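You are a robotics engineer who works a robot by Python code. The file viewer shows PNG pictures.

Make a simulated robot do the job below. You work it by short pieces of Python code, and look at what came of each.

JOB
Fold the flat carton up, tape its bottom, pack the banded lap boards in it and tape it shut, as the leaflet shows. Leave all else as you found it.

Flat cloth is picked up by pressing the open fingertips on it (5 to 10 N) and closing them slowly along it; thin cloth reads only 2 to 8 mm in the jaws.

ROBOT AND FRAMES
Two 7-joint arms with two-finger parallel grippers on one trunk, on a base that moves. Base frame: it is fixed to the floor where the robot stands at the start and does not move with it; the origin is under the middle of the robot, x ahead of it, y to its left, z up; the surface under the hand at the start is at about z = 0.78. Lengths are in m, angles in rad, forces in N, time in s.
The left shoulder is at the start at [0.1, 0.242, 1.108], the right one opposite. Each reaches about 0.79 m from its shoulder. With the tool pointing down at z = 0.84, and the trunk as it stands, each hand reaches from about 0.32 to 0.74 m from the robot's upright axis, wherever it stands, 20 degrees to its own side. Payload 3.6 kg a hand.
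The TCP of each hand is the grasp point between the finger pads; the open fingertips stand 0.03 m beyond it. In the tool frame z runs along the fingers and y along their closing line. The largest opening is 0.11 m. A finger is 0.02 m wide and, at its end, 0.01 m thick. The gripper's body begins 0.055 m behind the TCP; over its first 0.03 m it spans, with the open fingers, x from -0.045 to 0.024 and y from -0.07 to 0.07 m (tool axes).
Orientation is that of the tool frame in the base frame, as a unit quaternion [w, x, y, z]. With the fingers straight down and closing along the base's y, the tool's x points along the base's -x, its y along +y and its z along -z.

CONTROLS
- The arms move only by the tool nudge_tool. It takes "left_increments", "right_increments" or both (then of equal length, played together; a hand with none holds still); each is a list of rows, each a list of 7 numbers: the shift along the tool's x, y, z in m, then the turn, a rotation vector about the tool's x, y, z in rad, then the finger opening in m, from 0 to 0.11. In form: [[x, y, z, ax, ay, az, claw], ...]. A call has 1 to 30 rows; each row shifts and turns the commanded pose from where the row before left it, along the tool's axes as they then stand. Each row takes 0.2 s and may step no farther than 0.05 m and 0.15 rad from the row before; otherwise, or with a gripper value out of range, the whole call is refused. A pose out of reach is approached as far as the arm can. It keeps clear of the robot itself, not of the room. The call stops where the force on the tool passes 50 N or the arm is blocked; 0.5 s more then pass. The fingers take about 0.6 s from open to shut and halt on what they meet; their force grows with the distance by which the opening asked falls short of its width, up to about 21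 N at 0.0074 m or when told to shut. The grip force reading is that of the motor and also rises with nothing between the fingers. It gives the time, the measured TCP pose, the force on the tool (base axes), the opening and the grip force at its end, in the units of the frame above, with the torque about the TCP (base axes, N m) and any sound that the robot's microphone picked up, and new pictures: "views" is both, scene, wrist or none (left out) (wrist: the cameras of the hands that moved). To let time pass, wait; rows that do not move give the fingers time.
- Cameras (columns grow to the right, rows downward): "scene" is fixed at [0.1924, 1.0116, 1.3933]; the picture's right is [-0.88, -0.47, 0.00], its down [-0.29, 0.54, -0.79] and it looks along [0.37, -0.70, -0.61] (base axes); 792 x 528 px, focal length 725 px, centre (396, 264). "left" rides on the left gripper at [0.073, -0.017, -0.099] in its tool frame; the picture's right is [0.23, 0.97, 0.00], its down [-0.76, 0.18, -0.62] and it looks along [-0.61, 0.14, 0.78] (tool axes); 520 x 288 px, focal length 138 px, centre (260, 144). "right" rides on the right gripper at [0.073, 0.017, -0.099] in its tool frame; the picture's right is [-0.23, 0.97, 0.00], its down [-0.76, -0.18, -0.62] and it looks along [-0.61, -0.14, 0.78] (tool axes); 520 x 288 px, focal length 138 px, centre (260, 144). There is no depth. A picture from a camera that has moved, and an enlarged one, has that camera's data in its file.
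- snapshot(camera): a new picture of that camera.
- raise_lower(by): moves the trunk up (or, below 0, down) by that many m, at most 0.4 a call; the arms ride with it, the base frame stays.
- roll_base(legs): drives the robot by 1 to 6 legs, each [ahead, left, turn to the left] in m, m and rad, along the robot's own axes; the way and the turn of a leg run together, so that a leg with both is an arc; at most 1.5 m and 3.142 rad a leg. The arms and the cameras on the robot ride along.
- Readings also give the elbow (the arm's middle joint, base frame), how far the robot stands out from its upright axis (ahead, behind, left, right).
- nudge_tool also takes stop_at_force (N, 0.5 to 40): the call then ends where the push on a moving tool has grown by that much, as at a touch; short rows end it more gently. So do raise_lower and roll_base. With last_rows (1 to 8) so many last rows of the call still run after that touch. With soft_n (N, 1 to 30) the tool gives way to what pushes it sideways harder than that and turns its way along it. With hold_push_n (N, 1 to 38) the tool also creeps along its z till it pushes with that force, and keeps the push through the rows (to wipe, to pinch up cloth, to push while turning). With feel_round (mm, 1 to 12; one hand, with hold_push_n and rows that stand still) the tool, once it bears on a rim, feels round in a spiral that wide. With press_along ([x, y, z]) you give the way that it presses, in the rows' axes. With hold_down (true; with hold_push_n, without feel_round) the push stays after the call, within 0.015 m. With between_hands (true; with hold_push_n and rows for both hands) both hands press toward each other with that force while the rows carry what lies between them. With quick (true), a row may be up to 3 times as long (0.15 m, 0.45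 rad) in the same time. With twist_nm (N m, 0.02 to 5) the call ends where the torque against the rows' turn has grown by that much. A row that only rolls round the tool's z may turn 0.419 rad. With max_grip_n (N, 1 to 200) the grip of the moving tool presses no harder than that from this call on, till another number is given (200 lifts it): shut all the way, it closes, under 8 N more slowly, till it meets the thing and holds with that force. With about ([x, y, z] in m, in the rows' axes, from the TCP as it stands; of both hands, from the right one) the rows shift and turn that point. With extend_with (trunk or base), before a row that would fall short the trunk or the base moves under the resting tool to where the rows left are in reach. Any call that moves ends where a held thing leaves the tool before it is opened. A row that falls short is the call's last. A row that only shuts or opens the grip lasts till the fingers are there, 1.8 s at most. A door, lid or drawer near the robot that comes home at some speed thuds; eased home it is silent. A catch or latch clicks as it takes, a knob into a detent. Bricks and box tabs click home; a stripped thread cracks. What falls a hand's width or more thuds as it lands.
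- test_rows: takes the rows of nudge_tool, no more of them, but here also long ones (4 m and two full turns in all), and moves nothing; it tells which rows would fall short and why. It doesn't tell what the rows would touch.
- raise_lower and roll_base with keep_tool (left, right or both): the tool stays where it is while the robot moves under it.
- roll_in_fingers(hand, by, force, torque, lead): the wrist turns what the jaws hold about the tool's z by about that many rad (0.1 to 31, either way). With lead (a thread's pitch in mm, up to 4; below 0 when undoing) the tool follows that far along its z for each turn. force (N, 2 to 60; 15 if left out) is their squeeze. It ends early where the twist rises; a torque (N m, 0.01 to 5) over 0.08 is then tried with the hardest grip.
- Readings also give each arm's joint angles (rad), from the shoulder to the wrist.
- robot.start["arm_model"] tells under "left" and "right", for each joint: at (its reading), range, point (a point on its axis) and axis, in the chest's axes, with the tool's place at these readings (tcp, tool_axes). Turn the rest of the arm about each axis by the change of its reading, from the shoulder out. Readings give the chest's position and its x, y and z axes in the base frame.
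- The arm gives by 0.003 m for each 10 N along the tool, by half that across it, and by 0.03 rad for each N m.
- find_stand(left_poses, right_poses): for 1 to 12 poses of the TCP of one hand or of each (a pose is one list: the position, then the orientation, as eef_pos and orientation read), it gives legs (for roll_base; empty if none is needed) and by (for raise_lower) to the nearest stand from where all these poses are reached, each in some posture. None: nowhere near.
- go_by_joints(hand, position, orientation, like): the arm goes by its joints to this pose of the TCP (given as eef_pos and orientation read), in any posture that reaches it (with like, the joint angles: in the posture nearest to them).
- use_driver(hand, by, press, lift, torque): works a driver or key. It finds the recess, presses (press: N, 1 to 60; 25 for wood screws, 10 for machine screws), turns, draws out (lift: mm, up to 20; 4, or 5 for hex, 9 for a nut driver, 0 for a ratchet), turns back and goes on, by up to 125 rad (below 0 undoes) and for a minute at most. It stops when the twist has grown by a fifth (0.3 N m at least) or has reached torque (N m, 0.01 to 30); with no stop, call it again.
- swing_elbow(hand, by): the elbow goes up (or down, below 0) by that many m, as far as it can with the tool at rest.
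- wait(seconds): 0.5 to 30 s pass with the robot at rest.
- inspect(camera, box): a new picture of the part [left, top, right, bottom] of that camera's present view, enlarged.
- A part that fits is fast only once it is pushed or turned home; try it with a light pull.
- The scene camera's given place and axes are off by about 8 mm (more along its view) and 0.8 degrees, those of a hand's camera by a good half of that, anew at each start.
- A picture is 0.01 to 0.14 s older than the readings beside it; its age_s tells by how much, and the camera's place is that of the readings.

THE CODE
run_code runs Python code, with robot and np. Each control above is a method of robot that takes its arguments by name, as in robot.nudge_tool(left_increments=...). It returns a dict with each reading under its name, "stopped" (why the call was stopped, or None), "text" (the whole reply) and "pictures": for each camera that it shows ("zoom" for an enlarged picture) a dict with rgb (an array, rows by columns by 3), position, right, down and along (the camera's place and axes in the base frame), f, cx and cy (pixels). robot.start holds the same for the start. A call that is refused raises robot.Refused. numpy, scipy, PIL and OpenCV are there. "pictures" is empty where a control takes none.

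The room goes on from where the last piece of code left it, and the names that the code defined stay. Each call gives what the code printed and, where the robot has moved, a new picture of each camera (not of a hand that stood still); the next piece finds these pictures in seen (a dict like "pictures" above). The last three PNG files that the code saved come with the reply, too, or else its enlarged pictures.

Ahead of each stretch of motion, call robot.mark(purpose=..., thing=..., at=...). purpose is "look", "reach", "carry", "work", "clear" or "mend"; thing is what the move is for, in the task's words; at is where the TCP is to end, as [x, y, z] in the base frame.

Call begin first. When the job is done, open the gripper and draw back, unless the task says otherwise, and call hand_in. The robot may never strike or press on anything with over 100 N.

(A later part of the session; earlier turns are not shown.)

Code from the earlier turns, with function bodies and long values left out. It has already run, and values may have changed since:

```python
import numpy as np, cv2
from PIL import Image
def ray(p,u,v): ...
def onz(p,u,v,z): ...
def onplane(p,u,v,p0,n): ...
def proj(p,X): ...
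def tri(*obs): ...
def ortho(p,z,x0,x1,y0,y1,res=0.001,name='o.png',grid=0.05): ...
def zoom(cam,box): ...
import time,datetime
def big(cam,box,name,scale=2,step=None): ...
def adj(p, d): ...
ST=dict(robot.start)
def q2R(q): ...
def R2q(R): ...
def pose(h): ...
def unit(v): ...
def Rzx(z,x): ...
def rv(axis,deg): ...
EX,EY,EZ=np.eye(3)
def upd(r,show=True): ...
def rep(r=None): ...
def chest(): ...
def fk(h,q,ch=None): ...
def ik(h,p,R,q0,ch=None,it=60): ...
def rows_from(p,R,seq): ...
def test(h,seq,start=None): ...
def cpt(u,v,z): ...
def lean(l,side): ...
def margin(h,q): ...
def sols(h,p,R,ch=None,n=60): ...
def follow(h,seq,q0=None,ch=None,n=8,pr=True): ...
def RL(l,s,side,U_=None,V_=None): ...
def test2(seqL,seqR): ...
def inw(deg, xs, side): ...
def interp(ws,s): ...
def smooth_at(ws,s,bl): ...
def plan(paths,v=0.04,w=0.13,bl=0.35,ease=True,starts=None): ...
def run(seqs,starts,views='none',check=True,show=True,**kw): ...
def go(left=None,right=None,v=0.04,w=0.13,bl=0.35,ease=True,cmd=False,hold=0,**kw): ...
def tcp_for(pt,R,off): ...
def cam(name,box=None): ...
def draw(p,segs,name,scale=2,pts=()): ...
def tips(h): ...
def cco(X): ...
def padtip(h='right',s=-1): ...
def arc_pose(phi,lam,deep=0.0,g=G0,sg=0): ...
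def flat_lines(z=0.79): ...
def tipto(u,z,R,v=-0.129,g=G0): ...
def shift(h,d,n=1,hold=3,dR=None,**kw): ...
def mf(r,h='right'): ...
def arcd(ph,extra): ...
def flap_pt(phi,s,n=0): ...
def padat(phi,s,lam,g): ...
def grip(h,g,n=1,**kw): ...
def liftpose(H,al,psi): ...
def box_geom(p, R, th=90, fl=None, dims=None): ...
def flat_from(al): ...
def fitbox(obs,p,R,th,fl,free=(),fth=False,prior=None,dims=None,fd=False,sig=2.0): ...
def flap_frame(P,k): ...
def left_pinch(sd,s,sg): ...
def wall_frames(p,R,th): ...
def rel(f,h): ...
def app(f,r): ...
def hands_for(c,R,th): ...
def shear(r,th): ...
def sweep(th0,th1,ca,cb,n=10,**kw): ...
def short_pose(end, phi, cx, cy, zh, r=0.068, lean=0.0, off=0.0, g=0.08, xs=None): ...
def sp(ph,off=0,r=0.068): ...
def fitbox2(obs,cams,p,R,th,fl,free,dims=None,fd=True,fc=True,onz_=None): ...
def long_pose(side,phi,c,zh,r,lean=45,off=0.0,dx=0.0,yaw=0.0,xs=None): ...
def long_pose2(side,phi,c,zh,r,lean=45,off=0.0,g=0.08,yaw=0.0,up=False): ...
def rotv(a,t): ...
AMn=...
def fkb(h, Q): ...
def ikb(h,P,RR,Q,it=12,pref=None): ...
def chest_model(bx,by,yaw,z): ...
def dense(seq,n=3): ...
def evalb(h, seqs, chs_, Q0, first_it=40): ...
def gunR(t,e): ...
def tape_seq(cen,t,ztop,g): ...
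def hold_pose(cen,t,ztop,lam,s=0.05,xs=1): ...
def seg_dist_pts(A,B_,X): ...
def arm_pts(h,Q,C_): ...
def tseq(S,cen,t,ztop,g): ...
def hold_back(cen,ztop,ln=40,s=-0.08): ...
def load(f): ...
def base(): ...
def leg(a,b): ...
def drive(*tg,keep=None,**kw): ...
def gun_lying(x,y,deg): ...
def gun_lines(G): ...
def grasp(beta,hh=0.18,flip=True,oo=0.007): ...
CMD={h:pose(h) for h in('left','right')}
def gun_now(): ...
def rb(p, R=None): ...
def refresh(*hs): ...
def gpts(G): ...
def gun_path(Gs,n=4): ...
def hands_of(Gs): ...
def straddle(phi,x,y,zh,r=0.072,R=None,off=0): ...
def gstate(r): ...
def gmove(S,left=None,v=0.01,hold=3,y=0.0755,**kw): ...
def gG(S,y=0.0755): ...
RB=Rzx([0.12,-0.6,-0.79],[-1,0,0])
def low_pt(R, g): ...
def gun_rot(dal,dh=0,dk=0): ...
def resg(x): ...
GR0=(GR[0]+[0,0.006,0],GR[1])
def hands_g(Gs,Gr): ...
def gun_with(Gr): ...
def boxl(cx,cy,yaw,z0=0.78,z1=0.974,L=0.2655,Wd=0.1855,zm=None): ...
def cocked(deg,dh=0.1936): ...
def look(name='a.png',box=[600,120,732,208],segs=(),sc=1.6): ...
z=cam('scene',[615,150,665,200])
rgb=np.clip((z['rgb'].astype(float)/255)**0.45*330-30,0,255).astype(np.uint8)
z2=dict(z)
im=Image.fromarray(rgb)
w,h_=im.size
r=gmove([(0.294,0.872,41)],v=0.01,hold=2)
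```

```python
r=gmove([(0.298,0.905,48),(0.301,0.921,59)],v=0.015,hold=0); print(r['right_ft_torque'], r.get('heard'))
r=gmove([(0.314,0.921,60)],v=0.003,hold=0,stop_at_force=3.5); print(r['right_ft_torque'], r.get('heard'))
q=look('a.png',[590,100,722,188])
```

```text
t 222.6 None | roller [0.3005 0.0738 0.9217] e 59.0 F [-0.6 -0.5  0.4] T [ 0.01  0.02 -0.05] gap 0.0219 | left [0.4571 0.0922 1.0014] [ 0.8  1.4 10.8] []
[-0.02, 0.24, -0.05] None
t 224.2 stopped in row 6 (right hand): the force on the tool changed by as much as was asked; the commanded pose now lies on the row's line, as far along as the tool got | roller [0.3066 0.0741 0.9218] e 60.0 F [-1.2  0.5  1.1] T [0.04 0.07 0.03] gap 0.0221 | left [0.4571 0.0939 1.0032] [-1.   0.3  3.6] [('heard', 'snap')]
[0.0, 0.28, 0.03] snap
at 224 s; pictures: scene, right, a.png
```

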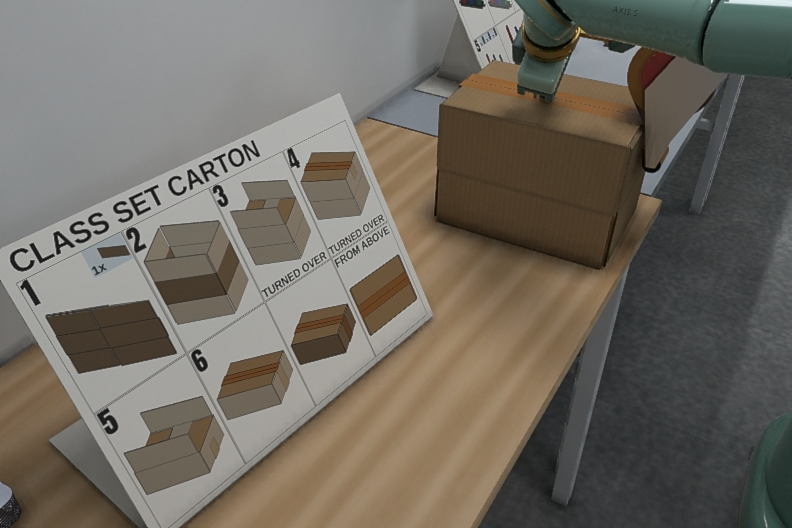

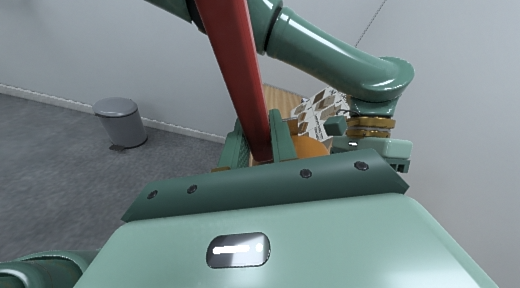

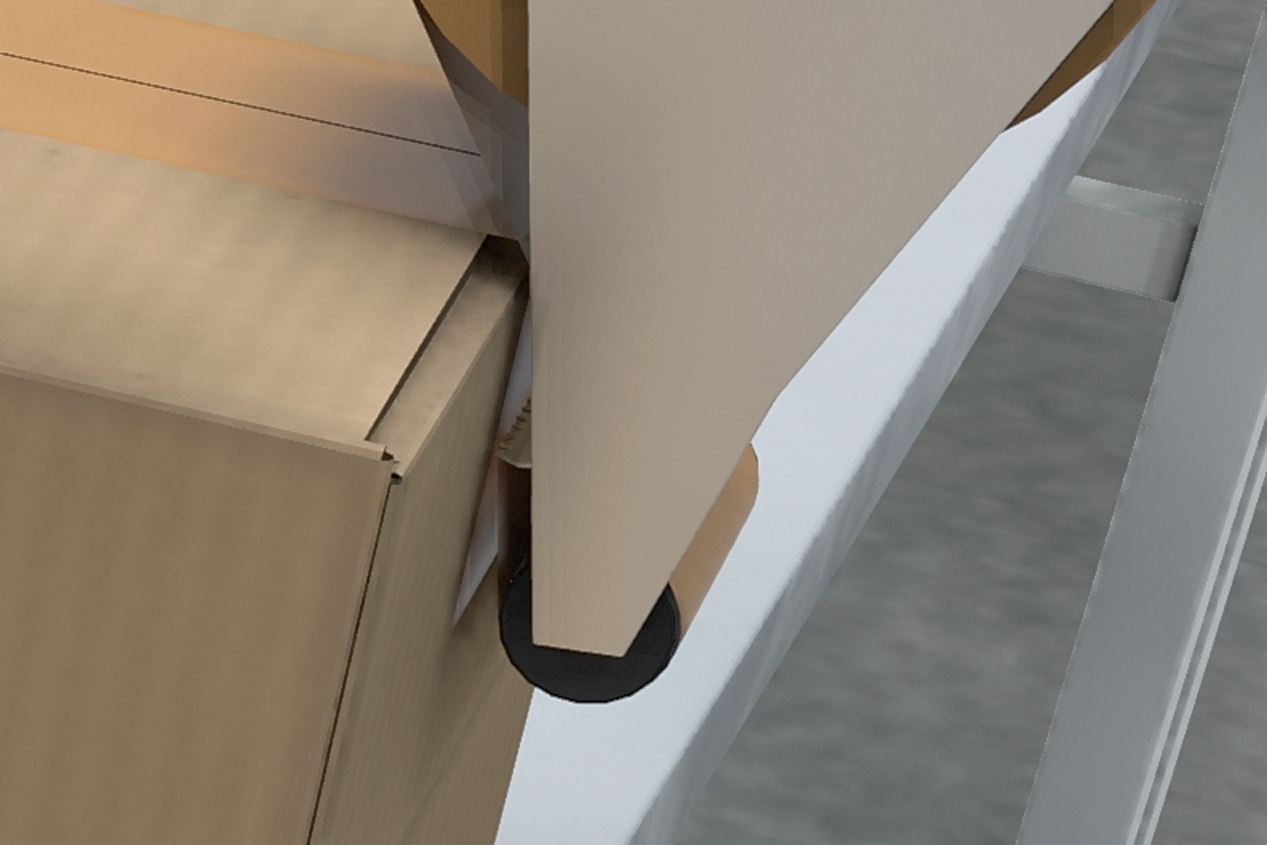

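```python
def pass_seq(ztop,en=35,ef=95):
    return [(0.602,ztop-0.058,ef),(0.602,ztop,ef),(0.585,ztop+0.012,80),(0.46,ztop+0.012,62),(0.335,ztop+0.012,50),(0.311,ztop-0.01,en),(0.311,ztop-0.055,en),(0.3066,ztop-0.052,60)]
rng=np.random.default_rng(0)
def search(h,seq,cand,nseed=10,seeds=None):
    chs=[chest_model(*c) for c in cand]; rg=AMn[h]['rg']; best=np.full(len(cand),-1.); bq=np.zeros((len(cand),len(seq),7)); bb=np.zeros(len(cand))
    for s in range(nseed if seeds is None else len(seeds)):
        Q0=np.tile(seeds[s],(len(cand),1)) if seeds is not None else rg[:,0]+(rg[:,1]-rg[:,0])*rng.uniform(0.15,0.85,(len(cand),7))
        mm,em,body,QQ=evalb(h,[seq]*len(cand),chs,Q0)
        sc=np.where((em<0.003)&(body>0.2),mm,-1); b=sc>best; best[b]=sc[b]; bq[b]=QQ[b]; bb[b]=body[b]
    return best,bq,bb
cand=[(x,y,a,z) for x in (-0.24,-0.16,-0.08,0.0) for y in np.arange(-0.2,0.41,0.1) for a in (-45,-30,-15,0,15,30) for z in (1.13,1.21,1.30)]
t0=time.time()
OUT={}
for beta,flip in((50,True),(35,False)):
    Gb=grasp(beta,0.2,flip,0.004)
    seq=dense(hands_g(gG(pass_seq(0.974)),Gb),2)
    best,bq,bb=search('right',seq,cand,6)
    OUT[beta]=(best,bq,bb)
    print('beta',beta,flip,(best>0).sum(),time.time()-t0)
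    for i in np.argsort(-best)[:14]: print(np.round(cand[i],2),best[i].round(2),bb[i].round(2),bq[i,0].round(1),bq[i,-3].round(1))
```

```text
beta 50 True 3 15.400882720947266
[ 0.    0.4  30.    1.21] 0.1 0.31 [2.1 0.6 1.8 1.  0.3 2.6 2.8] [ 2.7  1.5  0.9  2.3 -0.3  2.7 -0.1]
[ 0.   0.4 30.   1.3] 0.07 0.38 [ 1.9  0.7  2.2  0.8 -1.2 -2.2  1.6] [ 2.   1.5  1.7  2.2 -1.2 -2.3 -1.2]
[ 0.    0.4  15.    1.13] 0.05 0.25 [ 2.3  0.4  2.2  0.8 -1.  -2.6  2.1] [ 2.6  1.   1.   2.4 -1.7 -2.5 -1. ]
[  0.     0.3  -15.     1.21] -1.0 0.0 [0. 0. 0. 0. 0. 0. 0.] [0. 0. 0. 0. 0. 0. 0.]
[  0.    0.3 -15.    1.3] -1.0 0.0 [0. 0. 0. 0. 0. 0. 0.] [0. 0. 0. 0. 0. 0. 0.]
[0.   0.3  0.   1.13] -1.0 0.0 [0. 0. 0. 0. 0. 0. 0.] [0. 0. 0. 0. 0. 0. 0.]
[0.   0.3  0.   1.21] -1.0 0.0 [0. 0. 0. 0. 0. 0. 0.] [0. 0. 0. 0. 0. 0. 0.]
[0.  0.3 0.  1.3] -1.0 0.0 [0. 0. 0. 0. 0. 0. 0.] [0. 0. 0. 0. 0. 0. 0.]
[ 0.    0.3  15.    1.13] -1.0 0.0 [0. 0. 0. 0. 0. 0. 0.] [0. 0. 0. 0. 0. 0. 0.]
[ 0.    0.3  15.    1.21] -1.0 0.0 [0. 0. 0. 0. 0. 0. 0.] [0. 0. 0. 0. 0. 0. 0.]
[ 0.   0.3 15.   1.3] -1.0 0.0 [0. 0. 0. 0. 0. 0. 0.] [0. 0. 0. 0. 0. 0. 0.]
[ 0.   0.2 30.   1.3] -1.0 0.0 [0. 0. 0. 0. 0. 0. 0.] [0. 0. 0. 0. 0. 0. 0.]
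[  0.     0.3  -45.     1.13] -1.0 0.0 [0. 0. 0. 0. 0. 0. 0.] [0. 0. 0. 0. 0. 0. 0.]
[  0.     0.3  -45.     1.21] -1.0 0.0 [0. 0. 0. 0. 0. 0. 0.] [0. 0. 0. 0. 0. 0. 0.]
beta 35 False 3 28.901003122329712
[ 0.    0.4  15.    1.13] 0.14 0.29 [-0.9  2.1  1.   0.7 -1.1  2.2  0.8] [-0.6  0.1  2.   2.4 -1.5  2.6  0.2]
[ 0.    0.4  30.    1.13] 0.13 0.28 [-0.8  1.6  1.3  0.9 -1.7  2.5  0.8] [-1.  -0.3  1.9  2.1 -1.6  2.7 -0.3]
[ 0.    0.4  30.    1.21] 0.05 0.33 [ 2.3  0.8  2.2  0.8  0.1  2.5 -0.1] [ 2.8  1.4  0.9  2.2 -0.3  2.4 -2.9]
[  0.     0.3  -15.     1.21] -1.0 0.0 [0. 0. 0. 0. 0. 0. 0.] [0. 0. 0. 0. 0. 0. 0.]
[  0.    0.3 -15.    1.3] -1.0 0.0 [0. 0. 0. 0. 0. 0. 0.] [0. 0. 0. 0. 0. 0. 0.]
[0.   0.3  0.   1.13] -1.0 0.0 [0. 0. 0. 0. 0. 0. 0.] [0. 0. 0. 0. 0. 0. 0.]
[0.   0.3  0.   1.21] -1.0 0.0 [0. 0. 0. 0. 0. 0. 0.] [0. 0. 0. 0. 0. 0. 0.]
[0.  0.3 0.  1.3] -1.0 0.0 [0. 0. 0. 0. 0. 0. 0.] [0. 0. 0. 0. 0. 0. 0.]
[ 0.    0.3  15.    1.13] -1.0 0.0 [0. 0. 0. 0. 0. 0. 0.] [0. 0. 0. 0. 0. 0. 0.]
[ 0.    0.3  15.    1.21] -1.0 0.0 [0. 0. 0. 0. 0. 0. 0.] [0. 0. 0. 0. 0. 0. 0.]
[ 0.   0.3 15.   1.3] -1.0 0.0 [0. 0. 0. 0. 0. 0. 0.] [0. 0. 0. 0. 0. 0. 0.]
[ 0.   0.2 30.   1.3] -1.0 0.0 [0. 0. 0. 0. 0. 0. 0.] [0. 0. 0. 0. 0. 0. 0.]
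[  0.     0.3  -45.     1.13] -1.0 0.0 [0. 0. 0. 0. 0. 0. 0.] [0. 0. 0. 0. 0. 0. 0.]
[  0.     0.3  -45.     1.21] -1.0 0.0 [0. 0. 0. 0. 0. 0. 0.] [0. 0. 0. 0. 0. 0. 0.]
at 224 s; pictures: none, as the robot has not moved
```

```python
cand=[(x,y,a,z) for x in (-0.32,-0.24,-0.16,-0.08,0.0) for y in np.arange(-0.2,0.41,0.1) for a in (-45,-30,-15,0,15,30) for z in (1.13,1.21,1.30)]
Gb=grasp(48,0.2,True,0.004)
P=pass_seq(0.974)
for nm,S in(('far',P[:4]),('near',P[3:])):
    seq=dense(hands_g(gG(S),Gb),2)
    best,bq,bb=search('right',seq,cand,8)
    bl_,ql_,_=search('left',[(np.array([0.45,0.12,1.0]),RB)],cand,seeds=[np.array(ST['left_joint angles'])])
    OUT[nm]=(best,bq,bb,bl_)
    print(nm,(best>0).sum(),((best>0)&(bl_>0)).sum())
    sc=np.where(bl_>0.1,best,-1)
    for i in np.argsort(-sc)[:16]: print(np.round(cand[i],2),best[i].round(2),bl_[i].round(2),bb[i].round(2),bq[i,0].round(1),bq[i,-1].round(1))
```

```text
far 35 21
[ 0.   -0.1  30.    1.13] 0.21 0.44 0.22 [ 1.9  0.7 -1.3  1.3 -1.6  1.5 -0.9] [ 2.3  0.7 -1.4  2.3 -2.2  1.6  0.1]
[ 0.   -0.1  15.    1.13] 0.21 0.51 0.21 [ 1.7  0.  -0.6  0.7 -2.4  1.9 -1.3] [ 1.8  0.2 -1.   2.1 -2.7  2.  -0.4]
[ 0.  -0.1 30.   1.3] 0.2 0.51 0.24 [ 1.2 -0.2  0.6  0.9  2.5  2.2 -2. ] [ 0.5 -0.2 -0.4  2.3  2.3  2.6 -1.7]
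[0.   0.2  0.   1.13] 0.19 0.6 0.29 [ 1.9  0.3 -1.2  0.7 -1.8  2.  -1.7] [ 1.7  1.  -0.8  2.3 -1.8  1.6 -0.8]
[ 0.    0.   15.    1.13] 0.18 0.63 0.22 [ 1.5  0.  -0.1  1.1  2.  -2.6 -2.8] [ 1.6  0.3 -0.6  2.3  2.2 -2.4 -2. ]
[-0.08  0.   30.    1.13] 0.18 0.34 0.29 [ 1.7  0.7 -0.9  0.9 -2.   2.  -1.4] [ 1.7  1.  -0.7  2.3 -2.3  1.9 -0.5]
[0.   0.1  0.   1.13] 0.17 0.42 0.25 [ 1.9  0.1 -1.3  0.6 -1.6  1.9 -1.6] [ 2.   0.7 -1.1  2.3 -1.9  1.4 -0.4]
[ 0.   0.  15.   1.3] 0.17 0.79 0.31 [ 1.4  0.2 -1.2  0.5 -1.7  1.6 -1.5] [ 1.4  0.7 -1.3  2.3 -2.6  1.4 -0.2]
[ 0.   -0.1  30.    1.21] 0.15 0.5 0.27 [ 1.6  0.6 -1.2  1.1 -1.7  1.4 -1. ] [ 1.9  0.7 -1.4  2.4 -2.5  1.6  0.1]
[ 0.   -0.1  15.    1.21] 0.14 0.61 0.27 [ 1.6 -0.1 -0.6  0.4 -2.4  1.8 -1.5] [ 1.6  0.3 -1.1  2.1 -2.7  1.8 -0.3]
[0.   0.2  0.   1.21] 0.14 0.71 0.34 [ 1.9  0.2 -2.2  0.4 -0.8  1.8 -2. ] [ 2.7  1.  -2.3  2.4 -1.3  0.6 -0.8]
[-0.08  0.   30.    1.21] 0.13 0.26 0.33 [ 2.   0.6 -2.2  0.7 -0.8  1.4 -1.6] [ 2.7  1.  -2.3  2.4 -2.   0.8  0. ]
[ 0.    0.   15.    1.21] 0.12 0.77 0.27 [ 1.7  0.4 -1.4  0.9 -1.5  1.5 -1.2] [ 1.9  0.7 -1.4  2.4 -2.3  1.3 -0. ]
[-0.08  0.1  30.    1.13] 0.11 0.11 0.31 [-0.6  2.3  0.5  1.  -0.6  1.5 -1.7] [ 0.7  1.9  0.1  2.4 -1.4  1.  -0.6]
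[ 0.    0.1  15.    1.13] 0.04 0.7 0.25 [ 2.3  0.7 -2.1  1.2 -0.8  1.4 -1.4] [ 2.8  1.1 -1.9  2.5 -1.6  1.1 -0.3]
[ 0.    0.2  15.    1.13] 0.04 0.4 0.3 [ 1.7  0.9 -1.   1.2 -1.9  2.  -1.5] [ 1.5  1.4 -0.4  2.5 -1.6  1.6 -0.8]
near 116 43
[  0.    0.4 -45.    1.3] 0.4 0.47 0.4 [ 1.4  0.2 -1.2  1.1 -1.6  1.6 -2.2] [ 1.1  0.7 -1.1  1.8 -1.6  1.4 -2. ]
[ -0.08   0.4  -30.     1.3 ] 0.37 0.59 0.41 [ 1.6  0.4 -1.4  1.  -1.3  1.4 -2.2] [ 1.3  0.9 -1.4  1.8 -1.4  1.1 -2. ]
[ -0.16   0.3  -30.     1.3 ] 0.34 0.76 0.36 [ 1.5 -0.1 -1.3  0.5  2.5 -1.5  1.7] [ 1.4  0.6 -1.5  1.7  2.1 -1.   2. ]
[ -0.08   0.4  -45.     1.21] 0.32 0.65 0.35 [ 1.9 -0.1 -1.7  0.6 -1.1  1.6 -2.4] [ 1.8  0.6 -1.6  1.7 -1.1  1.1 -2. ]
[ -0.08   0.4  -45.     1.13] 0.29 0.55 0.34 [ 1.9 -0.1 -1.   0.7  2.6 -1.9  2.2] [ 1.6  0.5 -0.9  1.8  2.5 -1.7  2.4]
[ -0.16   0.4  -30.     1.13] 0.29 0.78 0.36 [ 1.9  0.1 -0.9  0.6 -2.   2.  -2.3] [ 1.4  0.6 -0.6  1.8 -2.   1.9 -1.8]
[ -0.16   0.2  -30.     1.3 ] 0.27 0.8 0.31 [ 1.5 -0.1 -1.3  0.7  2.3 -1.3  1.9] [ 1.6  0.4 -1.7  1.8  1.9 -0.6  2.2]
[ -0.16   0.3  -30.     1.21] 0.21 0.75 0.35 [ 1.8  0.1 -1.4  0.8  2.6 -1.4  2. ] [ 1.7  0.6 -1.5  1.9  2.3 -1.   2.2]
[  0.     0.4  -45.     1.21] 0.2 0.4 0.39 [ 1.7  0.3 -1.2  1.3  2.6 -1.6  2.1] [ 1.4  0.8 -1.1  2.   2.4 -1.4  2.1]
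[ -0.16   0.4  -15.     1.21] 0.19 0.13 0.41 [ 2.2  0.6 -2.2  1.1 -0.6  1.2 -2.2] [ 2.2  1.2 -2.1  2.  -1.   0.9 -1.9]
[  0.    0.4 -30.    1.3] 0.19 0.57 0.39 [ 1.2  0.6 -0.9  1.5 -1.8  1.6 -2. ] [ 0.7  1.1 -0.7  2.1 -1.7  1.4 -1.9]
[ -0.08   0.3  -45.     1.21] 0.18 0.42 0.32 [ 1.9 -0.1 -1.5  1.  -1.2  1.4 -2. ] [ 1.8  0.5 -1.5  1.9 -1.3  1.  -1.6]
[ -0.08   0.4  -15.     1.3 ] 0.18 0.23 0.22 [ 0.9  0.3 -0.   1.5  2.1 -2.5  2.6] [ 0.3  0.5  0.2  2.1  2.3 -2.3  2.6]
[ -0.24   0.2  -15.     1.21] 0.18 0.56 0.32 [ 1.5 -0.1 -0.5  0.8  1.7 -1.8  2.3] [ 1.   0.3 -0.6  1.9  1.8 -1.8  2.8]
[ -0.08   0.4  -30.     1.21] 0.17 0.63 0.4 [ 1.7  0.4 -1.2  1.2  2.5 -1.6  2.1] [ 1.4  1.  -1.1  2.   2.4 -1.3  2.1]
[ -0.16   0.3  -15.     1.3 ] 0.17 0.42 0.37 [ 1.6  0.5 -1.6  1.2 -1.2  1.1 -1.9] [ 1.7  1.  -1.9  2.  -1.3  0.6 -1.5]
at 224 s; pictures: none, as the robot has not moved
```

```python
cand=[(x,y,a,z) for x in (-0.16,-0.12,-0.08,-0.04,0.0) for y in np.arange(-0.15,0.36,0.05) for a in (-30,-20,-10,0,10,20,30) for z in (1.13,1.21)]
S=[(0.30,1.0,60),(0.46,1.02,70),(0.62,1.0,80),(0.602,0.915,80),(0.56,0.925,100),(0.56,0.985,100),(0.585,0.986,75),(0.46,0.986,62)]
seq=dense(hands_g(gG(S[1:]),GR0),2)
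bR,qR,bb=search('right',seq,cand,seeds=[np.array(ST['right_joint angles']),np.array([1.4,0.4,-1.2,1.0,-1.6,1.2,-1.4])])
seq2=dense(hands_g(gG([(0.46,0.986,62),(0.33,0.986,60),(0.3066,0.922,60)]),GR0),2)
bN,qN,bn=search('right',seq2,cand,seeds=[np.array(ST['right_joint angles']),np.array([1.4,0.4,-1.2,1.0,-1.6,1.2,-1.4])])
RLo=Rzx([0,-0.6,-0.8],[0,1,0]); RLi=Rzx([0,-0.6,-0.8],[0,-1,0])
res={}
for nm,Rl in(('out',RLo),('in',RLi)):
    res[nm]=search('left',dense([(np.array([0.46,0.13,1.03]),RB),(np.array([0.655,0.22,1.03]),Rl),(np.array([0.44,0.155,1.0]),Rl)],2),cand,seeds=[np.array(ST['left_joint angles'])])
sc=np.minimum(np.minimum(bR,bN),np.maximum(res['out'][0],res['in'][0]))
for i in np.argsort(-sc)[:12]: print(np.round(cand[i],2),bR[i].round(2),bN[i].round(2),res['out'][0][i].round(2),res['in'][0][i].round(2),qR[i,4].round(1),qR[i,8].round(1))
print()
sc=np.minimum(bR,bN)
for i in np.argsort(-sc)[:12]: print(np.round(cand[i],2),bR[i].round(2),bN[i].round(2),res['out'][0][i].round(2),res['in'][0][i].round(2),qR[i,4].round(1),qR[i,8].round(1))
```

```text
[  0.     0.3  -10.     1.13] 0.17 0.01 -1.0 0.15 [ 1.5  0.5 -1.   0.8 -1.2  1.8 -2.1] [ 1.8  0.2 -1.1  0.2 -1.3  2.2 -2.1]
[  0.     0.35 -10.     1.13] -1.0 0.14 -1.0 0.13 [0. 0. 0. 0. 0. 0. 0.] [0. 0. 0. 0. 0. 0. 0.]
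[  0.     0.35 -10.     1.21] -1.0 0.27 -1.0 0.15 [0. 0. 0. 0. 0. 0. 0.] [0. 0. 0. 0. 0. 0. 0.]
[0.   0.35 0.   1.13] 0.53 0.09 -1.0 -1.0 [ 1.4  0.8 -0.8  1.  -1.2  1.9 -2.1] [ 1.7  0.7 -0.9  0.7 -1.3  2.1 -1.8]
[0.   0.35 0.   1.21] -1.0 0.19 -1.0 -1.0 [0. 0. 0. 0. 0. 0. 0.] [0. 0. 0. 0. 0. 0. 0.]
[ 0.    0.35 10.    1.13] 0.46 0.09 -1.0 -1.0 [ 1.1  1.  -0.4  1.2 -1.3  1.9 -2. ] [ 1.4  1.  -0.5  1.  -1.4  2.1 -1.7]
[ 0.    0.35 10.    1.21] 0.52 0.16 -1.0 -1.0 [ 1.   0.9 -0.5  1.  -1.3  1.9 -2.2] [ 1.3  0.9 -0.6  0.8 -1.4  2.1 -1.9]
[ 0.    0.35 20.    1.13] 0.25 0.15 -1.0 -1.0 [ 0.9  1.6 -0.7  1.3 -0.6  1.7 -2.2] [ 1.2  1.4 -0.6  1.1 -1.   1.9 -1.7]
[ 0.    0.35 20.    1.21] 0.14 0.17 -1.0 -1.0 [ 0.9  1.4 -0.9  1.2 -0.7  1.7 -2.4] [ 1.2  1.3 -0.9  1.  -0.9  1.9 -1.9]
[ 0.    0.3  20.    1.13] 0.27 -1.0 -1.0 -1.0 [ 0.9  1.5 -0.7  1.5 -0.6  1.5 -2.1] [ 1.2  1.3 -0.6  1.3 -0.9  1.7 -1.6]
[ 0.    0.3  20.    1.21] 0.32 0.0 -1.0 -1.0 [ 0.5  1.2 -0.2  1.3 -1.   1.6 -2.1] [ 0.9  1.2 -0.4  1.2 -1.1  1.8 -1.7]
[ 0.    0.3  30.    1.13] 0.32 0.07 -1.0 -1.0 [-0.1  1.1  0.9  1.5 -1.2  1.8 -1.8] [-0.   1.3  0.8  1.4 -1.1  1.9 -1.5]

[-0.08  0.35 30.    1.13] 0.32 0.32 -1.0 -1.0 [-0.4  1.6  0.5  0.9 -0.7  2.  -2.5] [-0.7  1.9  0.4  0.5 -0.5  2.5 -2.4]
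[-0.04  0.35 30.    1.13] 0.58 0.28 -1.0 -1.0 [-0.2  1.3  0.8  1.2 -1.1  2.  -2.2] [-0.2  1.6  0.5  0.9 -0.9  2.1 -2. ]
[ 0.    0.35 30.    1.21] 0.47 0.24 -1.0 -1.0 [-0.4  1.2  0.7  1.3 -1.   1.9 -2.3] [-0.3  1.4  0.6  1.1 -0.9  2.  -2. ]
[ 0.    0.35 30.    1.13] 0.48 0.23 -1.0 -1.0 [-0.3  1.2  1.   1.4 -1.2  2.  -2. ] [-0.2  1.4  0.9  1.2 -1.1  2.1 -1.7]
[-0.04  0.35 30.    1.21] 0.2 0.28 -1.0 -1.0 [ 1.1  1.6 -1.2  1.  -0.6  1.9 -2.6] [ 1.3  1.5 -1.1  0.8 -0.9  2.1 -2.1]
[-0.04  0.35 20.    1.13] 0.26 0.19 -1.0 -1.0 [ 1.   1.3 -0.5  1.1 -1.   1.9 -2.1] [ 1.4  1.2 -0.6  0.8 -1.4  2.2 -1.8]
[-0.08  0.3  30.    1.21] 0.16 0.17 -1.0 -1.0 [ 0.9  1.4 -0.9  0.9 -0.7  1.8 -2.4] [ 1.3  1.2 -0.9  0.7 -1.1  2.1 -2. ]
[ 0.    0.35 10.    1.21] 0.52 0.16 -1.0 -1.0 [ 1.   0.9 -0.5  1.  -1.3  1.9 -2.2] [ 1.3  0.9 -0.6  0.8 -1.4  2.1 -1.9]
[-0.04  0.35 10.    1.13] 0.53 0.15 -1.0 -1.0 [ 1.3  0.9 -0.5  0.9 -1.4  2.  -2.1] [ 1.7  0.8 -0.7  0.6 -1.6  2.3 -1.9]
[ 0.    0.35 20.    1.13] 0.25 0.15 -1.0 -1.0 [ 0.9  1.6 -0.7  1.3 -0.6  1.7 -2.2] [ 1.2  1.4 -0.6  1.1 -1.   1.9 -1.7]
[ 0.    0.35 20.    1.21] 0.14 0.17 -1.0 -1.0 [ 0.9  1.4 -0.9  1.2 -0.7  1.7 -2.4] [ 1.2  1.3 -0.9  1.  -0.9  1.9 -1.9]
[-0.08  0.3  30.    1.13] 0.25 0.14 -1.0 -1.0 [ 1.   1.5 -0.7  1.1 -0.7  1.8 -2.3] [ 1.4  1.3 -0.7  0.8 -1.2  2.1 -1.8]
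at 224 s; pictures: none, as the robot has not moved
```

```python
Gb=grasp(48,0.203,True,0.003)
def lying_on(cx,cy,psi,z):
    p,R=gun_lying(0,0,psi); p=np.array([cx,cy,z])-R@np.array([0.04,0.10,0]); return p,R
cand=[(x,y,a,z) for x in (-0.06,-0.03,0.0) for y in np.arange(-0.1,0.31,0.05) for a in (-10,0,10,20,30) for z in (1.13,1.17,1.21)]
qn=np.array(ST['right_joint angles'])
S=[(0.62,1.02,95),(0.602,0.915,95),(0.602,0.974,95),(0.585,0.986,85),(0.50,0.986,75)]
bl_,ql_,_=search('left',dense([(np.array([0.42,0.27,1.06]),RB),(np.array([0.45,0.158,1.0]),RB)],2),cand,seeds=[np.array(ST['left_joint angles'])])
for psi in(-90,-65,-45,-25):
    GLy=lying_on(0.465,0.06,psi,1.003); GLu=(GLy[0]+[0,0,0.05],GLy[1])
    Gv=gG(S)
    seq=dense([app(GLu,GR0),app(GLy,GR0),app(GLy,Gb),app(GLu,Gb)]+hands_g(Gv,Gb),3)
    b_,q_,bb=search('right',seq,cand,seeds=[np.array([1.0,0.4,-1.2,1.4,-2.1,1.2,0.8]),np.array([1.5,0.6,-1.2,1.4,-1.6,1.5,0.8])])
    sc=np.minimum(b_,bl_); print('psi',psi,(sc>0).sum())
    for i in np.argsort(-sc)[:5]: print('  ',np.round(cand[i],2),b_[i].round(2),bl_[i].round(2),q_[i,3].round(1),q_[i,6].round(1),q_[i,15].round(1),q_[i,-1].round(1))
```

```text
psi -90 0
   [ -0.06  -0.1  -10.     1.13] -1.0 0.09 [0. 0. 0. 0. 0. 0. 0.] [0. 0. 0. 0. 0. 0. 0.] [0. 0. 0. 0. 0. 0. 0.] [0. 0. 0. 0. 0. 0. 0.]
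   [ -0.06  -0.1  -10.     1.17] -1.0 0.17 [0. 0. 0. 0. 0. 0. 0.] [0. 0. 0. 0. 0. 0. 0.] [0. 0. 0. 0. 0. 0. 0.] [0. 0. 0. 0. 0. 0. 0.]
   [ -0.06  -0.1  -10.     1.21] -1.0 0.23 [0. 0. 0. 0. 0. 0. 0.] [0. 0. 0. 0. 0. 0. 0.] [0. 0. 0. 0. 0. 0. 0.] [0. 0. 0. 0. 0. 0. 0.]
   [-0.06 -0.1   0.    1.13] -1.0 0.13 [0. 0. 0. 0. 0. 0. 0.] [0. 0. 0. 0. 0. 0. 0.] [0. 0. 0. 0. 0. 0. 0.] [0. 0. 0. 0. 0. 0. 0.]
   [-0.06 -0.1   0.    1.17] -1.0 0.21 [0. 0. 0. 0. 0. 0. 0.] [0. 0. 0. 0. 0. 0. 0.] [0. 0. 0. 0. 0. 0. 0.] [0. 0. 0. 0. 0. 0. 0.]
psi -65 0
   [ -0.06  -0.1  -10.     1.13] -1.0 0.09 [0. 0. 0. 0. 0. 0. 0.] [0. 0. 0. 0. 0. 0. 0.] [0. 0. 0. 0. 0. 0. 0.] [0. 0. 0. 0. 0. 0. 0.]
   [ -0.06  -0.1  -10.     1.17] -1.0 0.17 [0. 0. 0. 0. 0. 0. 0.] [0. 0. 0. 0. 0. 0. 0.] [0. 0. 0. 0. 0. 0. 0.] [0. 0. 0. 0. 0. 0. 0.]
   [ -0.06  -0.1  -10.     1.21] -1.0 0.23 [0. 0. 0. 0. 0. 0. 0.] [0. 0. 0. 0. 0. 0. 0.] [0. 0. 0. 0. 0. 0. 0.] [0. 0. 0. 0. 0. 0. 0.]
   [-0.06 -0.1   0.    1.13] -1.0 0.13 [0. 0. 0. 0. 0. 0. 0.] [0. 0. 0. 0. 0. 0. 0.] [0. 0. 0. 0. 0. 0. 0.] [0. 0. 0. 0. 0. 0. 0.]
   [-0.06 -0.1   0.    1.17] -1.0 0.21 [0. 0. 0. 0. 0. 0. 0.] [0. 0. 0. 0. 0. 0. 0.] [0. 0. 0. 0. 0. 0. 0.] [0. 0. 0. 0. 0. 0. 0.]
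psi -45 86
   [-0.03  0.15 20.    1.13] 0.46 0.49 [ 1.9  1.1 -1.5  1.8 -2.1  2.1  1.1] [ 1.7  1.1 -1.5  1.3 -1.5  2.2  0.7] [ 1.9  0.9 -1.3  1.1 -1.6  1.8 -1.4] [ 2.   1.3 -1.1  2.1 -1.6  1.6 -0.9]
   [ 0.    0.15 10.    1.17] 0.45 0.47 [ 1.7  0.8 -1.4  1.7 -2.2  2.1  1.1] [ 1.5  0.8 -1.3  1.2 -1.7  2.2  0.7] [ 1.7  0.6 -1.2  1.  -1.7  1.8 -1.5] [ 1.7  1.  -1.   2.1 -1.8  1.6 -0.8]
   [ 0.    0.2  10.    1.17] 0.44 0.49 [ 1.6  1.  -1.3  1.8 -2.2  2.1  1. ] [ 1.5  0.9 -1.3  1.2 -1.8  2.3  0.5] [ 1.7  0.7 -1.2  1.  -1.7  1.9 -1.6] [ 1.7  1.1 -1.   2.1 -1.7  1.6 -1. ]
   [-0.03  0.1  20.    1.17] 0.43 0.49 [ 1.8  1.  -1.6  1.7 -2.1  1.9  1.3] [ 1.6  1.  -1.5  1.3 -1.5  2.   0.8] [ 1.8  0.8 -1.3  1.1 -1.6  1.7 -1.4] [ 1.9  1.1 -1.2  2.1 -1.7  1.5 -0.7]
   [-0.03  0.1  20.    1.13] 0.47 0.43 [ 1.9  1.  -1.5  1.8 -2.1  2.1  1.2] [ 1.7  1.  -1.4  1.4 -1.5  2.1  0.9] [ 1.9  0.8 -1.3  1.1 -1.6  1.8 -1.3] [ 2.   1.1 -1.1  2.  -1.7  1.6 -0.7]
psi -25 113
   [ 0.    0.   20.    1.21] 0.43 0.43 [ 1.7  0.6 -1.6  1.5 -2.   1.8  1.1] [ 1.6  0.4 -1.6  0.8 -1.6  2.2  0.4] [ 1.7  0.6 -1.3  1.1 -1.6  1.5 -1.2] [ 1.8  0.9 -1.3  2.1 -1.9  1.3 -0.4]
   [-0.06  0.   30.    1.21] 0.39 0.39 [ 1.7  0.8 -1.6  1.4 -2.   1.9  1. ] [ 1.6  0.5 -1.7  0.6 -1.6  2.4  0.1] [ 1.7  0.7 -1.4  0.9 -1.5  1.5 -1.3] [ 1.9  1.1 -1.4  2.  -1.9  1.3 -0.5]
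   [-0.03  0.05 20.    1.17] 0.39 0.43 [ 1.8  0.7 -1.6  1.5 -2.   1.9  1. ] [ 1.7  0.5 -1.7  0.8 -1.6  2.4  0.2] [ 1.8  0.7 -1.4  1.  -1.5  1.6 -1.3] [ 2.   1.  -1.3  2.  -1.8  1.4 -0.6]
   [ 0.    0.05 20.    1.13] 0.41 0.39 [ 2.   0.8 -1.6  1.7 -2.   2.   1.1] [ 1.8  0.7 -1.6  1.2 -1.6  2.3  0.6] [ 1.9  0.8 -1.3  1.3 -1.6  1.7 -1.1] [ 2.1  1.  -1.2  2.1 -1.8  1.5 -0.5]
   [ 0.    0.   20.    1.17] 0.44 0.38 [ 1.8  0.6 -1.6  1.6 -2.   1.9  1.1] [ 1.7  0.5 -1.6  1.  -1.6  2.2  0.5] [ 1.8  0.6 -1.3  1.2 -1.6  1.5 -1.1] [ 1.9  0.8 -1.3  2.1 -1.9  1.4 -0.4]
at 224 s; pictures: none, as the robot has not moved
```

```python
def in_stand(pw,st,now=None):
    # world pose that, riding from the present stand to stand st, ends at pw
    b=base() if now is None else now; Rz=rv(EZ,np.degrees(b[2])-st[2]); return np.array([b[0],b[1],0])+Rz@(pw[0]-np.array([st[0],st[1],0])),Rz@pw[1]
def clear_report(seq,Gr,boxes,b=None):
    b=base() if b is None else b; out={}
    for w in dense(seq,6):
        Rg=w[1]@Gr[1].T; G=(w[0]-Rg@Gr[0],Rg); X=gpts(G)
        out['chest']=min(out.get('chest',9),np.hypot(*(X[:,:2]-b[:2]).T).min()); out['zmin']=min(out.get('zmin',9),X[:,2].min())
        for k,(lo,hi) in boxes.items(): out[k]=min(out.get(k,9),np.linalg.norm(np.maximum(0,np.maximum(np.array(lo)-X,X-np.array(hi))),axis=1).min())
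    print({k:round(float(v),3) for k,v in out.items()})
BOX={'box':([0.323,-0.018,0.78],[0.59,0.169,0.974])}
ST1=(0.0,0.15,10)
GLy=lying_on(0.465,0.06,-45,1.003); GLu=(GLy[0]+[0,0,0.045],GLy[1])
wend=in_stand(app(GLu,GR0),ST1); print(wend[0])
w1=hands_g(gG([(0.28,0.935,62)]),GR0)[0]
seqR=[pose('right'),w1,(np.array([0.235,-0.12,1.13]),interp([(*w1,0),(*wend,0)],0.4)[1]),wend]
clear_report(seqR[1:],GR0,BOX)
follow('right',seqR[1:]);
for zc in(1.21,1.17):
    Gv=gG(S); seq=dense([app(GLu,GR0),app(GLy,GR0),app(GLy,Gb),app(GLu,Gb)]+hands_g(Gv,Gb),3)
    b_,q_,bb=search('right',seq,[(*ST1,zc)],seeds=[np.array([1.5,0.6,-1.2,1.4,-1.6,1.5,0.8])]); print(zc,b_,q_[0,::3].round(1))
test2(None,[(*w,0) for w in seqR[1:]])
```

```text
[ 0.3044 -0.3382  1.0561]
{'chest': 0.287, 'zmin': 0.915, 'box': 0.026}
   [ 0.81  0.04 -0.81  1.84 -2.17  0.98 -1.21] err 0.000 elbow [ 0.082 -0.33   0.982]
   [ 1.12  0.61 -0.95  2.41 -2.86  1.47  0.57] err 0.000 elbow [ 0.104 -0.499  1.079]
   [ 1.31  0.7  -0.89  1.66 -2.82  2.61  0.73] err 0.000 elbow [ 0.11  -0.524  1.133]
1.21 [-1.] [[0. 0. 0. 0. 0. 0. 0.]
 [0. 0. 0. 0. 0. 0. 0.]
 [0. 0. 0. 0. 0. 0. 0.]
 [0. 0. 0. 0. 0. 0. 0.]
 [0. 0. 0. 0. 0. 0. 0.]
 [0. 0. 0. 0. 0. 0. 0.]
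 [0. 0. 0. 0. 0. 0. 0.]
 [0. 0. 0. 0. 0. 0. 0.]
 [0. 0. 0. 0. 0. 0. 0.]]
1.17 [-1.] [[0. 0. 0. 0. 0. 0. 0.]
 [0. 0. 0. 0. 0. 0. 0.]
 [0. 0. 0. 0. 0. 0. 0.]
 [0. 0. 0. 0. 0. 0. 0.]
 [0. 0. 0. 0. 0. 0. 0.]
 [0. 0. 0. 0. 0. 0. 0.]
 [0. 0. 0. 0. 0. 0. 0.]
 [0. 0. 0. 0. 0. 0. 0.]
 [0. 0. 0. 0. 0. 0. 0.]]
every row is in reach
at 224 s; pictures: scene
```

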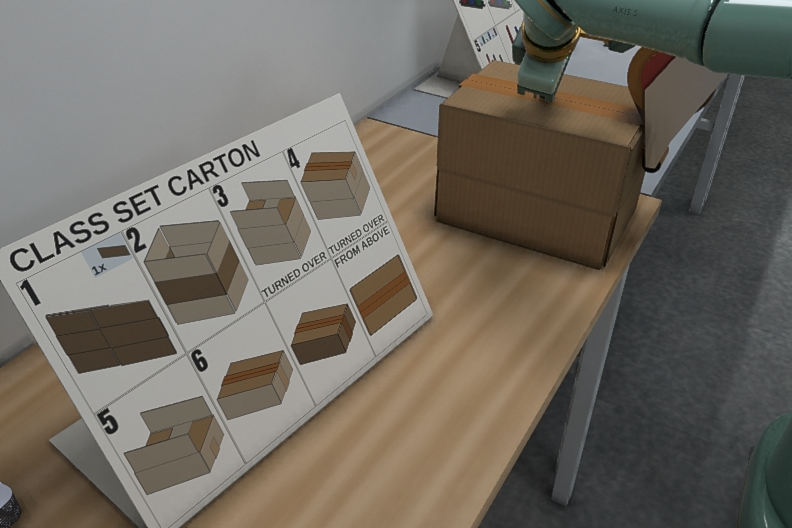

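```python
seq=dense([app(GLu,GR0),app(GLy,GR0),app(GLy,Gb),app(GLu,Gb)]+hands_g(gG(S),Gb),3)
for zc in(1.21,1.17):
    b_,q_,bb=search('right',seq,[(*ST1,zc)],seeds=[np.array([1.0,0.4,-1.2,1.4,-2.1,1.2,0.8]),np.array([1.7,0.8,-1.4,1.7,-2.2,2.1,1.1])]); print(zc,b_)
assert b_[0]>0.2
for h in('left','right'): CMD[h]=pose(h)
robot.mark(purpose='carry',thing='tape gun onto the carton top, to take a firmer grip for the far leg',at=[float(x) for x in app(GLy,GR0)[0]])
pl=pose('left')[0]
r=go(left=[(pl+[0,0.004,0.02],RB,0),(np.array([0.44,0.20,1.06]),RB,0),(np.array([0.43,0.27,1.06]),RB,0)],right=[(*w,0) for w in seqR[1:]],cmd=True,v=0.04,w=0.13)
```

```text
1.21 [-1.]
1.17 [0.4512]
t 230.0 stopped: None
  left [0.4316 0.2701 1.0581] z [ 0.121 -0.597 -0.793] x [-0.993 -0.076 -0.095] F [-0.3, -0.4, 0.0] T [-0.01, 0.02, -0.03] gap 0.0003 16.6 q [ 1.57  0.69 -1.19  0.61  2.55 -1.95  0.61]
  right [ 0.3044 -0.3393  1.0567] z [-0.049  0.078 -0.996] x [ 0.566 -0.819 -0.092] F [-0.2, 1.1, -4.2] T [-0.22, -0.23, 0.0] gap 0.0216 20.4 q [ 1.5   0.8  -1.19  1.68 -2.41  2.26  1.01]
  * left joints allow a turn about the tool's z of [3.84, -2.443]
  * right joints allow a turn about the tool's z of [2.269, -4.189]
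  * stops so far 1
   err left [ 1.6  0.1 -1.9] mm [0.2 0.1 0.2] deg; rows 26
   err right [ 0.  -1.1  0.6] mm [-0.2 -0.5 -0.2] deg; rows 26
at 230 s; pictures: scene, right, left
```

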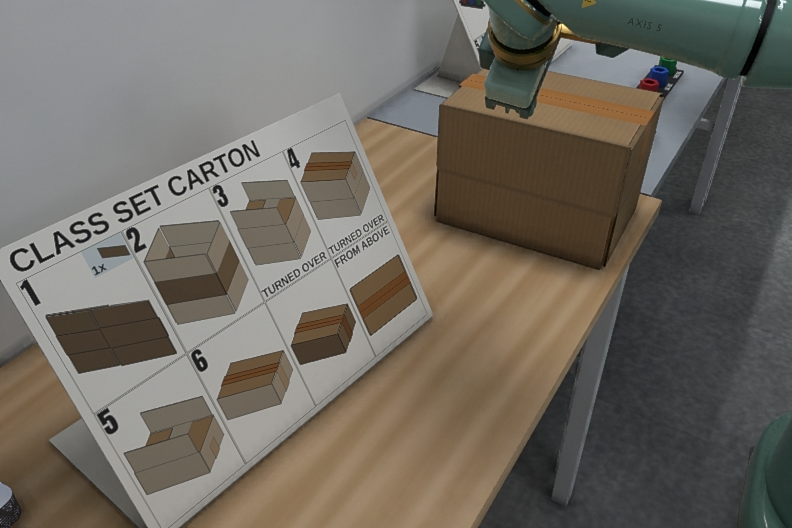

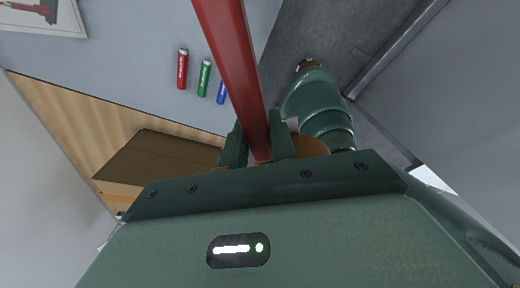

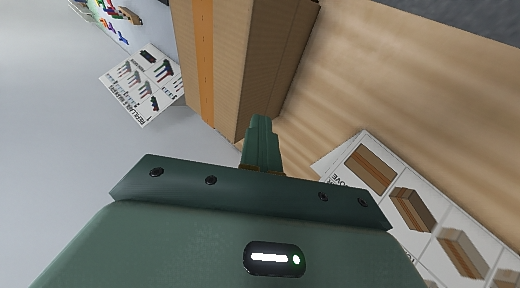

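```python
r=drive(ST1,keep='left')
r=upd(robot.raise_lower(by=float(1.17-ST['chest position'][2]),keep_tool='both'))
for h in('left','right'): CMD[h]=pose(h)
print(ST['chest position'],base(), gun_now()[0], GLu[0])
q=look('a.png',[400,0,792,260],gun_lines(gun_now())+boxl(0.4565,0.0755,0),1.4)
```

```text
t 236.7 stopped: None
  left [0.4315 0.2675 1.0584] z [ 0.117 -0.6   -0.791] x [-0.993 -0.07  -0.095] F [-0.8, -0.4, -0.3] T [0.03, -0.02, 0.0] gap 0.0003 16.1 q [ 1.47  0.68 -1.3   1.94  2.04 -1.33  1.44]
  right [ 0.5328 -0.0025  1.0544] z [-0.071  0.069 -0.995] x [ 0.696 -0.711 -0.099] F [0.1, 0.1, -4.5] T [-0.12, -0.28, -0.02] gap 0.0216 21.0 q [ 1.5   0.79 -1.19  1.66 -2.41  2.26  1.01]
  * stops so far 1
base [0.0008 0.1504] 10.1
t 238.1 stopped: None
  left [0.4316 0.2677 1.0589] z [ 0.117 -0.598 -0.793] x [-0.993 -0.07  -0.095] F [0.9, -0.1, -0.7] T [-0.01, -0.01, -0.01] gap 0.0003 16.9 q [ 1.6   0.69 -1.27  1.99  2.13 -1.39  1.52]
  right [ 0.534  -0.0038  1.0562] z [-0.071  0.069 -0.995] x [ 0.696 -0.711 -0.099] F [-0.1, -1.5, -4.0] T [-0.19, -0.31, 0.01] gap 0.0216 21.0 q [ 1.63  0.81 -1.19  1.7  -2.39  2.37  0.99]
  * stops so far 1
[0.0564, 0.1589, 1.1722] [0.0007 0.1503 0.177 ] [0.4224 0.1566 1.0478] [0.4226 0.159  1.048 ]
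at 238 s; pictures: scene, right, a.png
```

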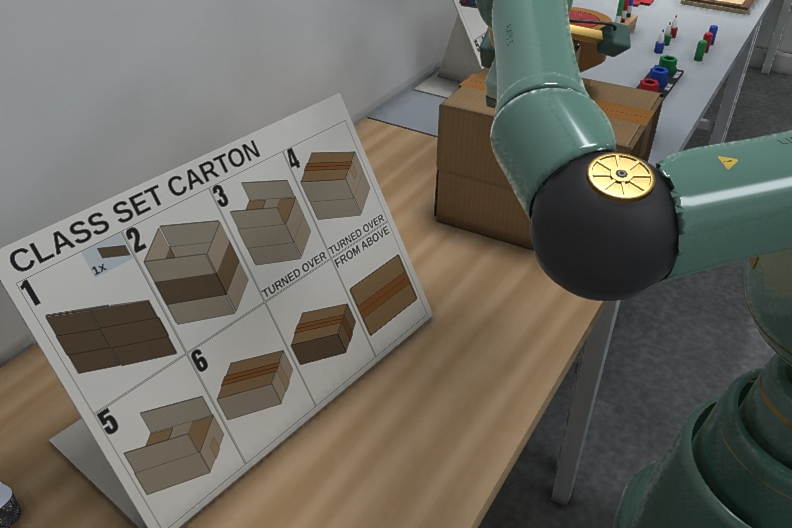

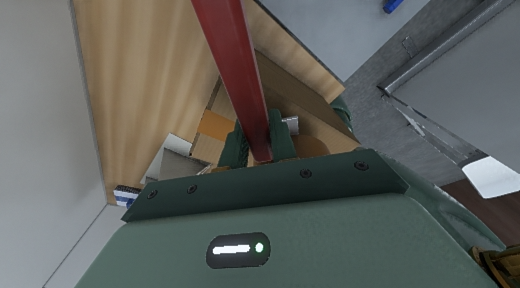

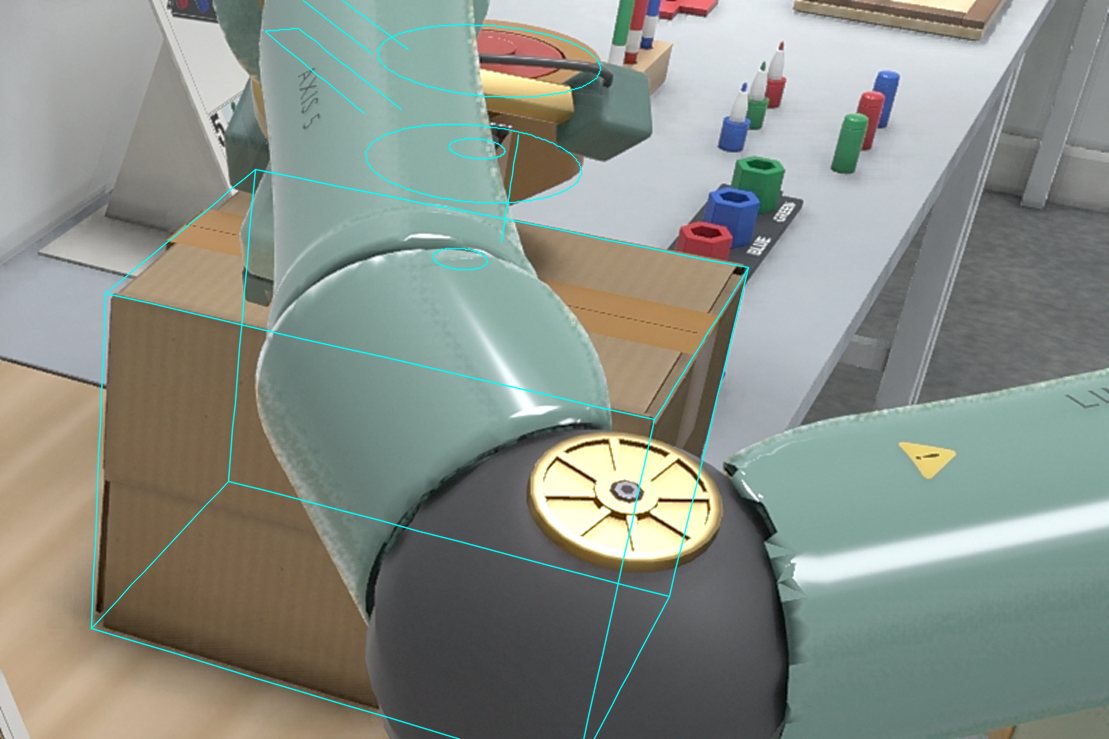

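```python
pe=app(GLy,GR0)
r=go(right=[(pe[0]+[0,0,0.012],pe[1],0),(pe[0]+[0,0,0.0005],pe[1],0)],cmd=True,v=0.012,hold=2)
print(r['right_mean force'], gun_now()[0])
l=cam('left'); draw(l,gun_lines(gun_now())+boxl(0.4565,0.0755,0),'l.png',2.4)
r_=cam('right'); draw(r_,gun_lines(gun_now())+boxl(0.4565,0.0755,0),'r.png',2.4)
```

```text
t 240.0 stopped: None
  left [0.4312 0.2672 1.0586] z [ 0.117 -0.6   -0.791] x [-0.993 -0.07  -0.095] F [0.0, 0.4, -0.4] T [0.0, 0.01, -0.01] gap 0.0003 16.6 q [ 1.6   0.69 -1.27  1.99  2.13 -1.39  1.53]
  right [ 0.5351 -0.0017  1.0122] z [-0.069  0.068 -0.995] x [ 0.701 -0.707 -0.097] F [-0.2, 0.0, -3.9] T [-0.12, -0.27, 0.02] gap 0.0216 21.5 q [ 1.52  0.81 -1.18  1.72 -2.4   2.26  1.03]
  * left_mean force [0.14, 0.04, -0.16]
  * right_mean force [0.05, 0.05, -4.24]
  * right joints allow a turn about the tool's z of [2.269, -4.189]
  * stops so far 1
   err right [-0.5 -1.3  0.6] mm [-0.1 -0.1 -0.2] deg; rows 7
[0.05, 0.05, -4.24] [0.4225 0.158  1.0035]
at 240 s; pictures: scene, right, l.png, r.png
```

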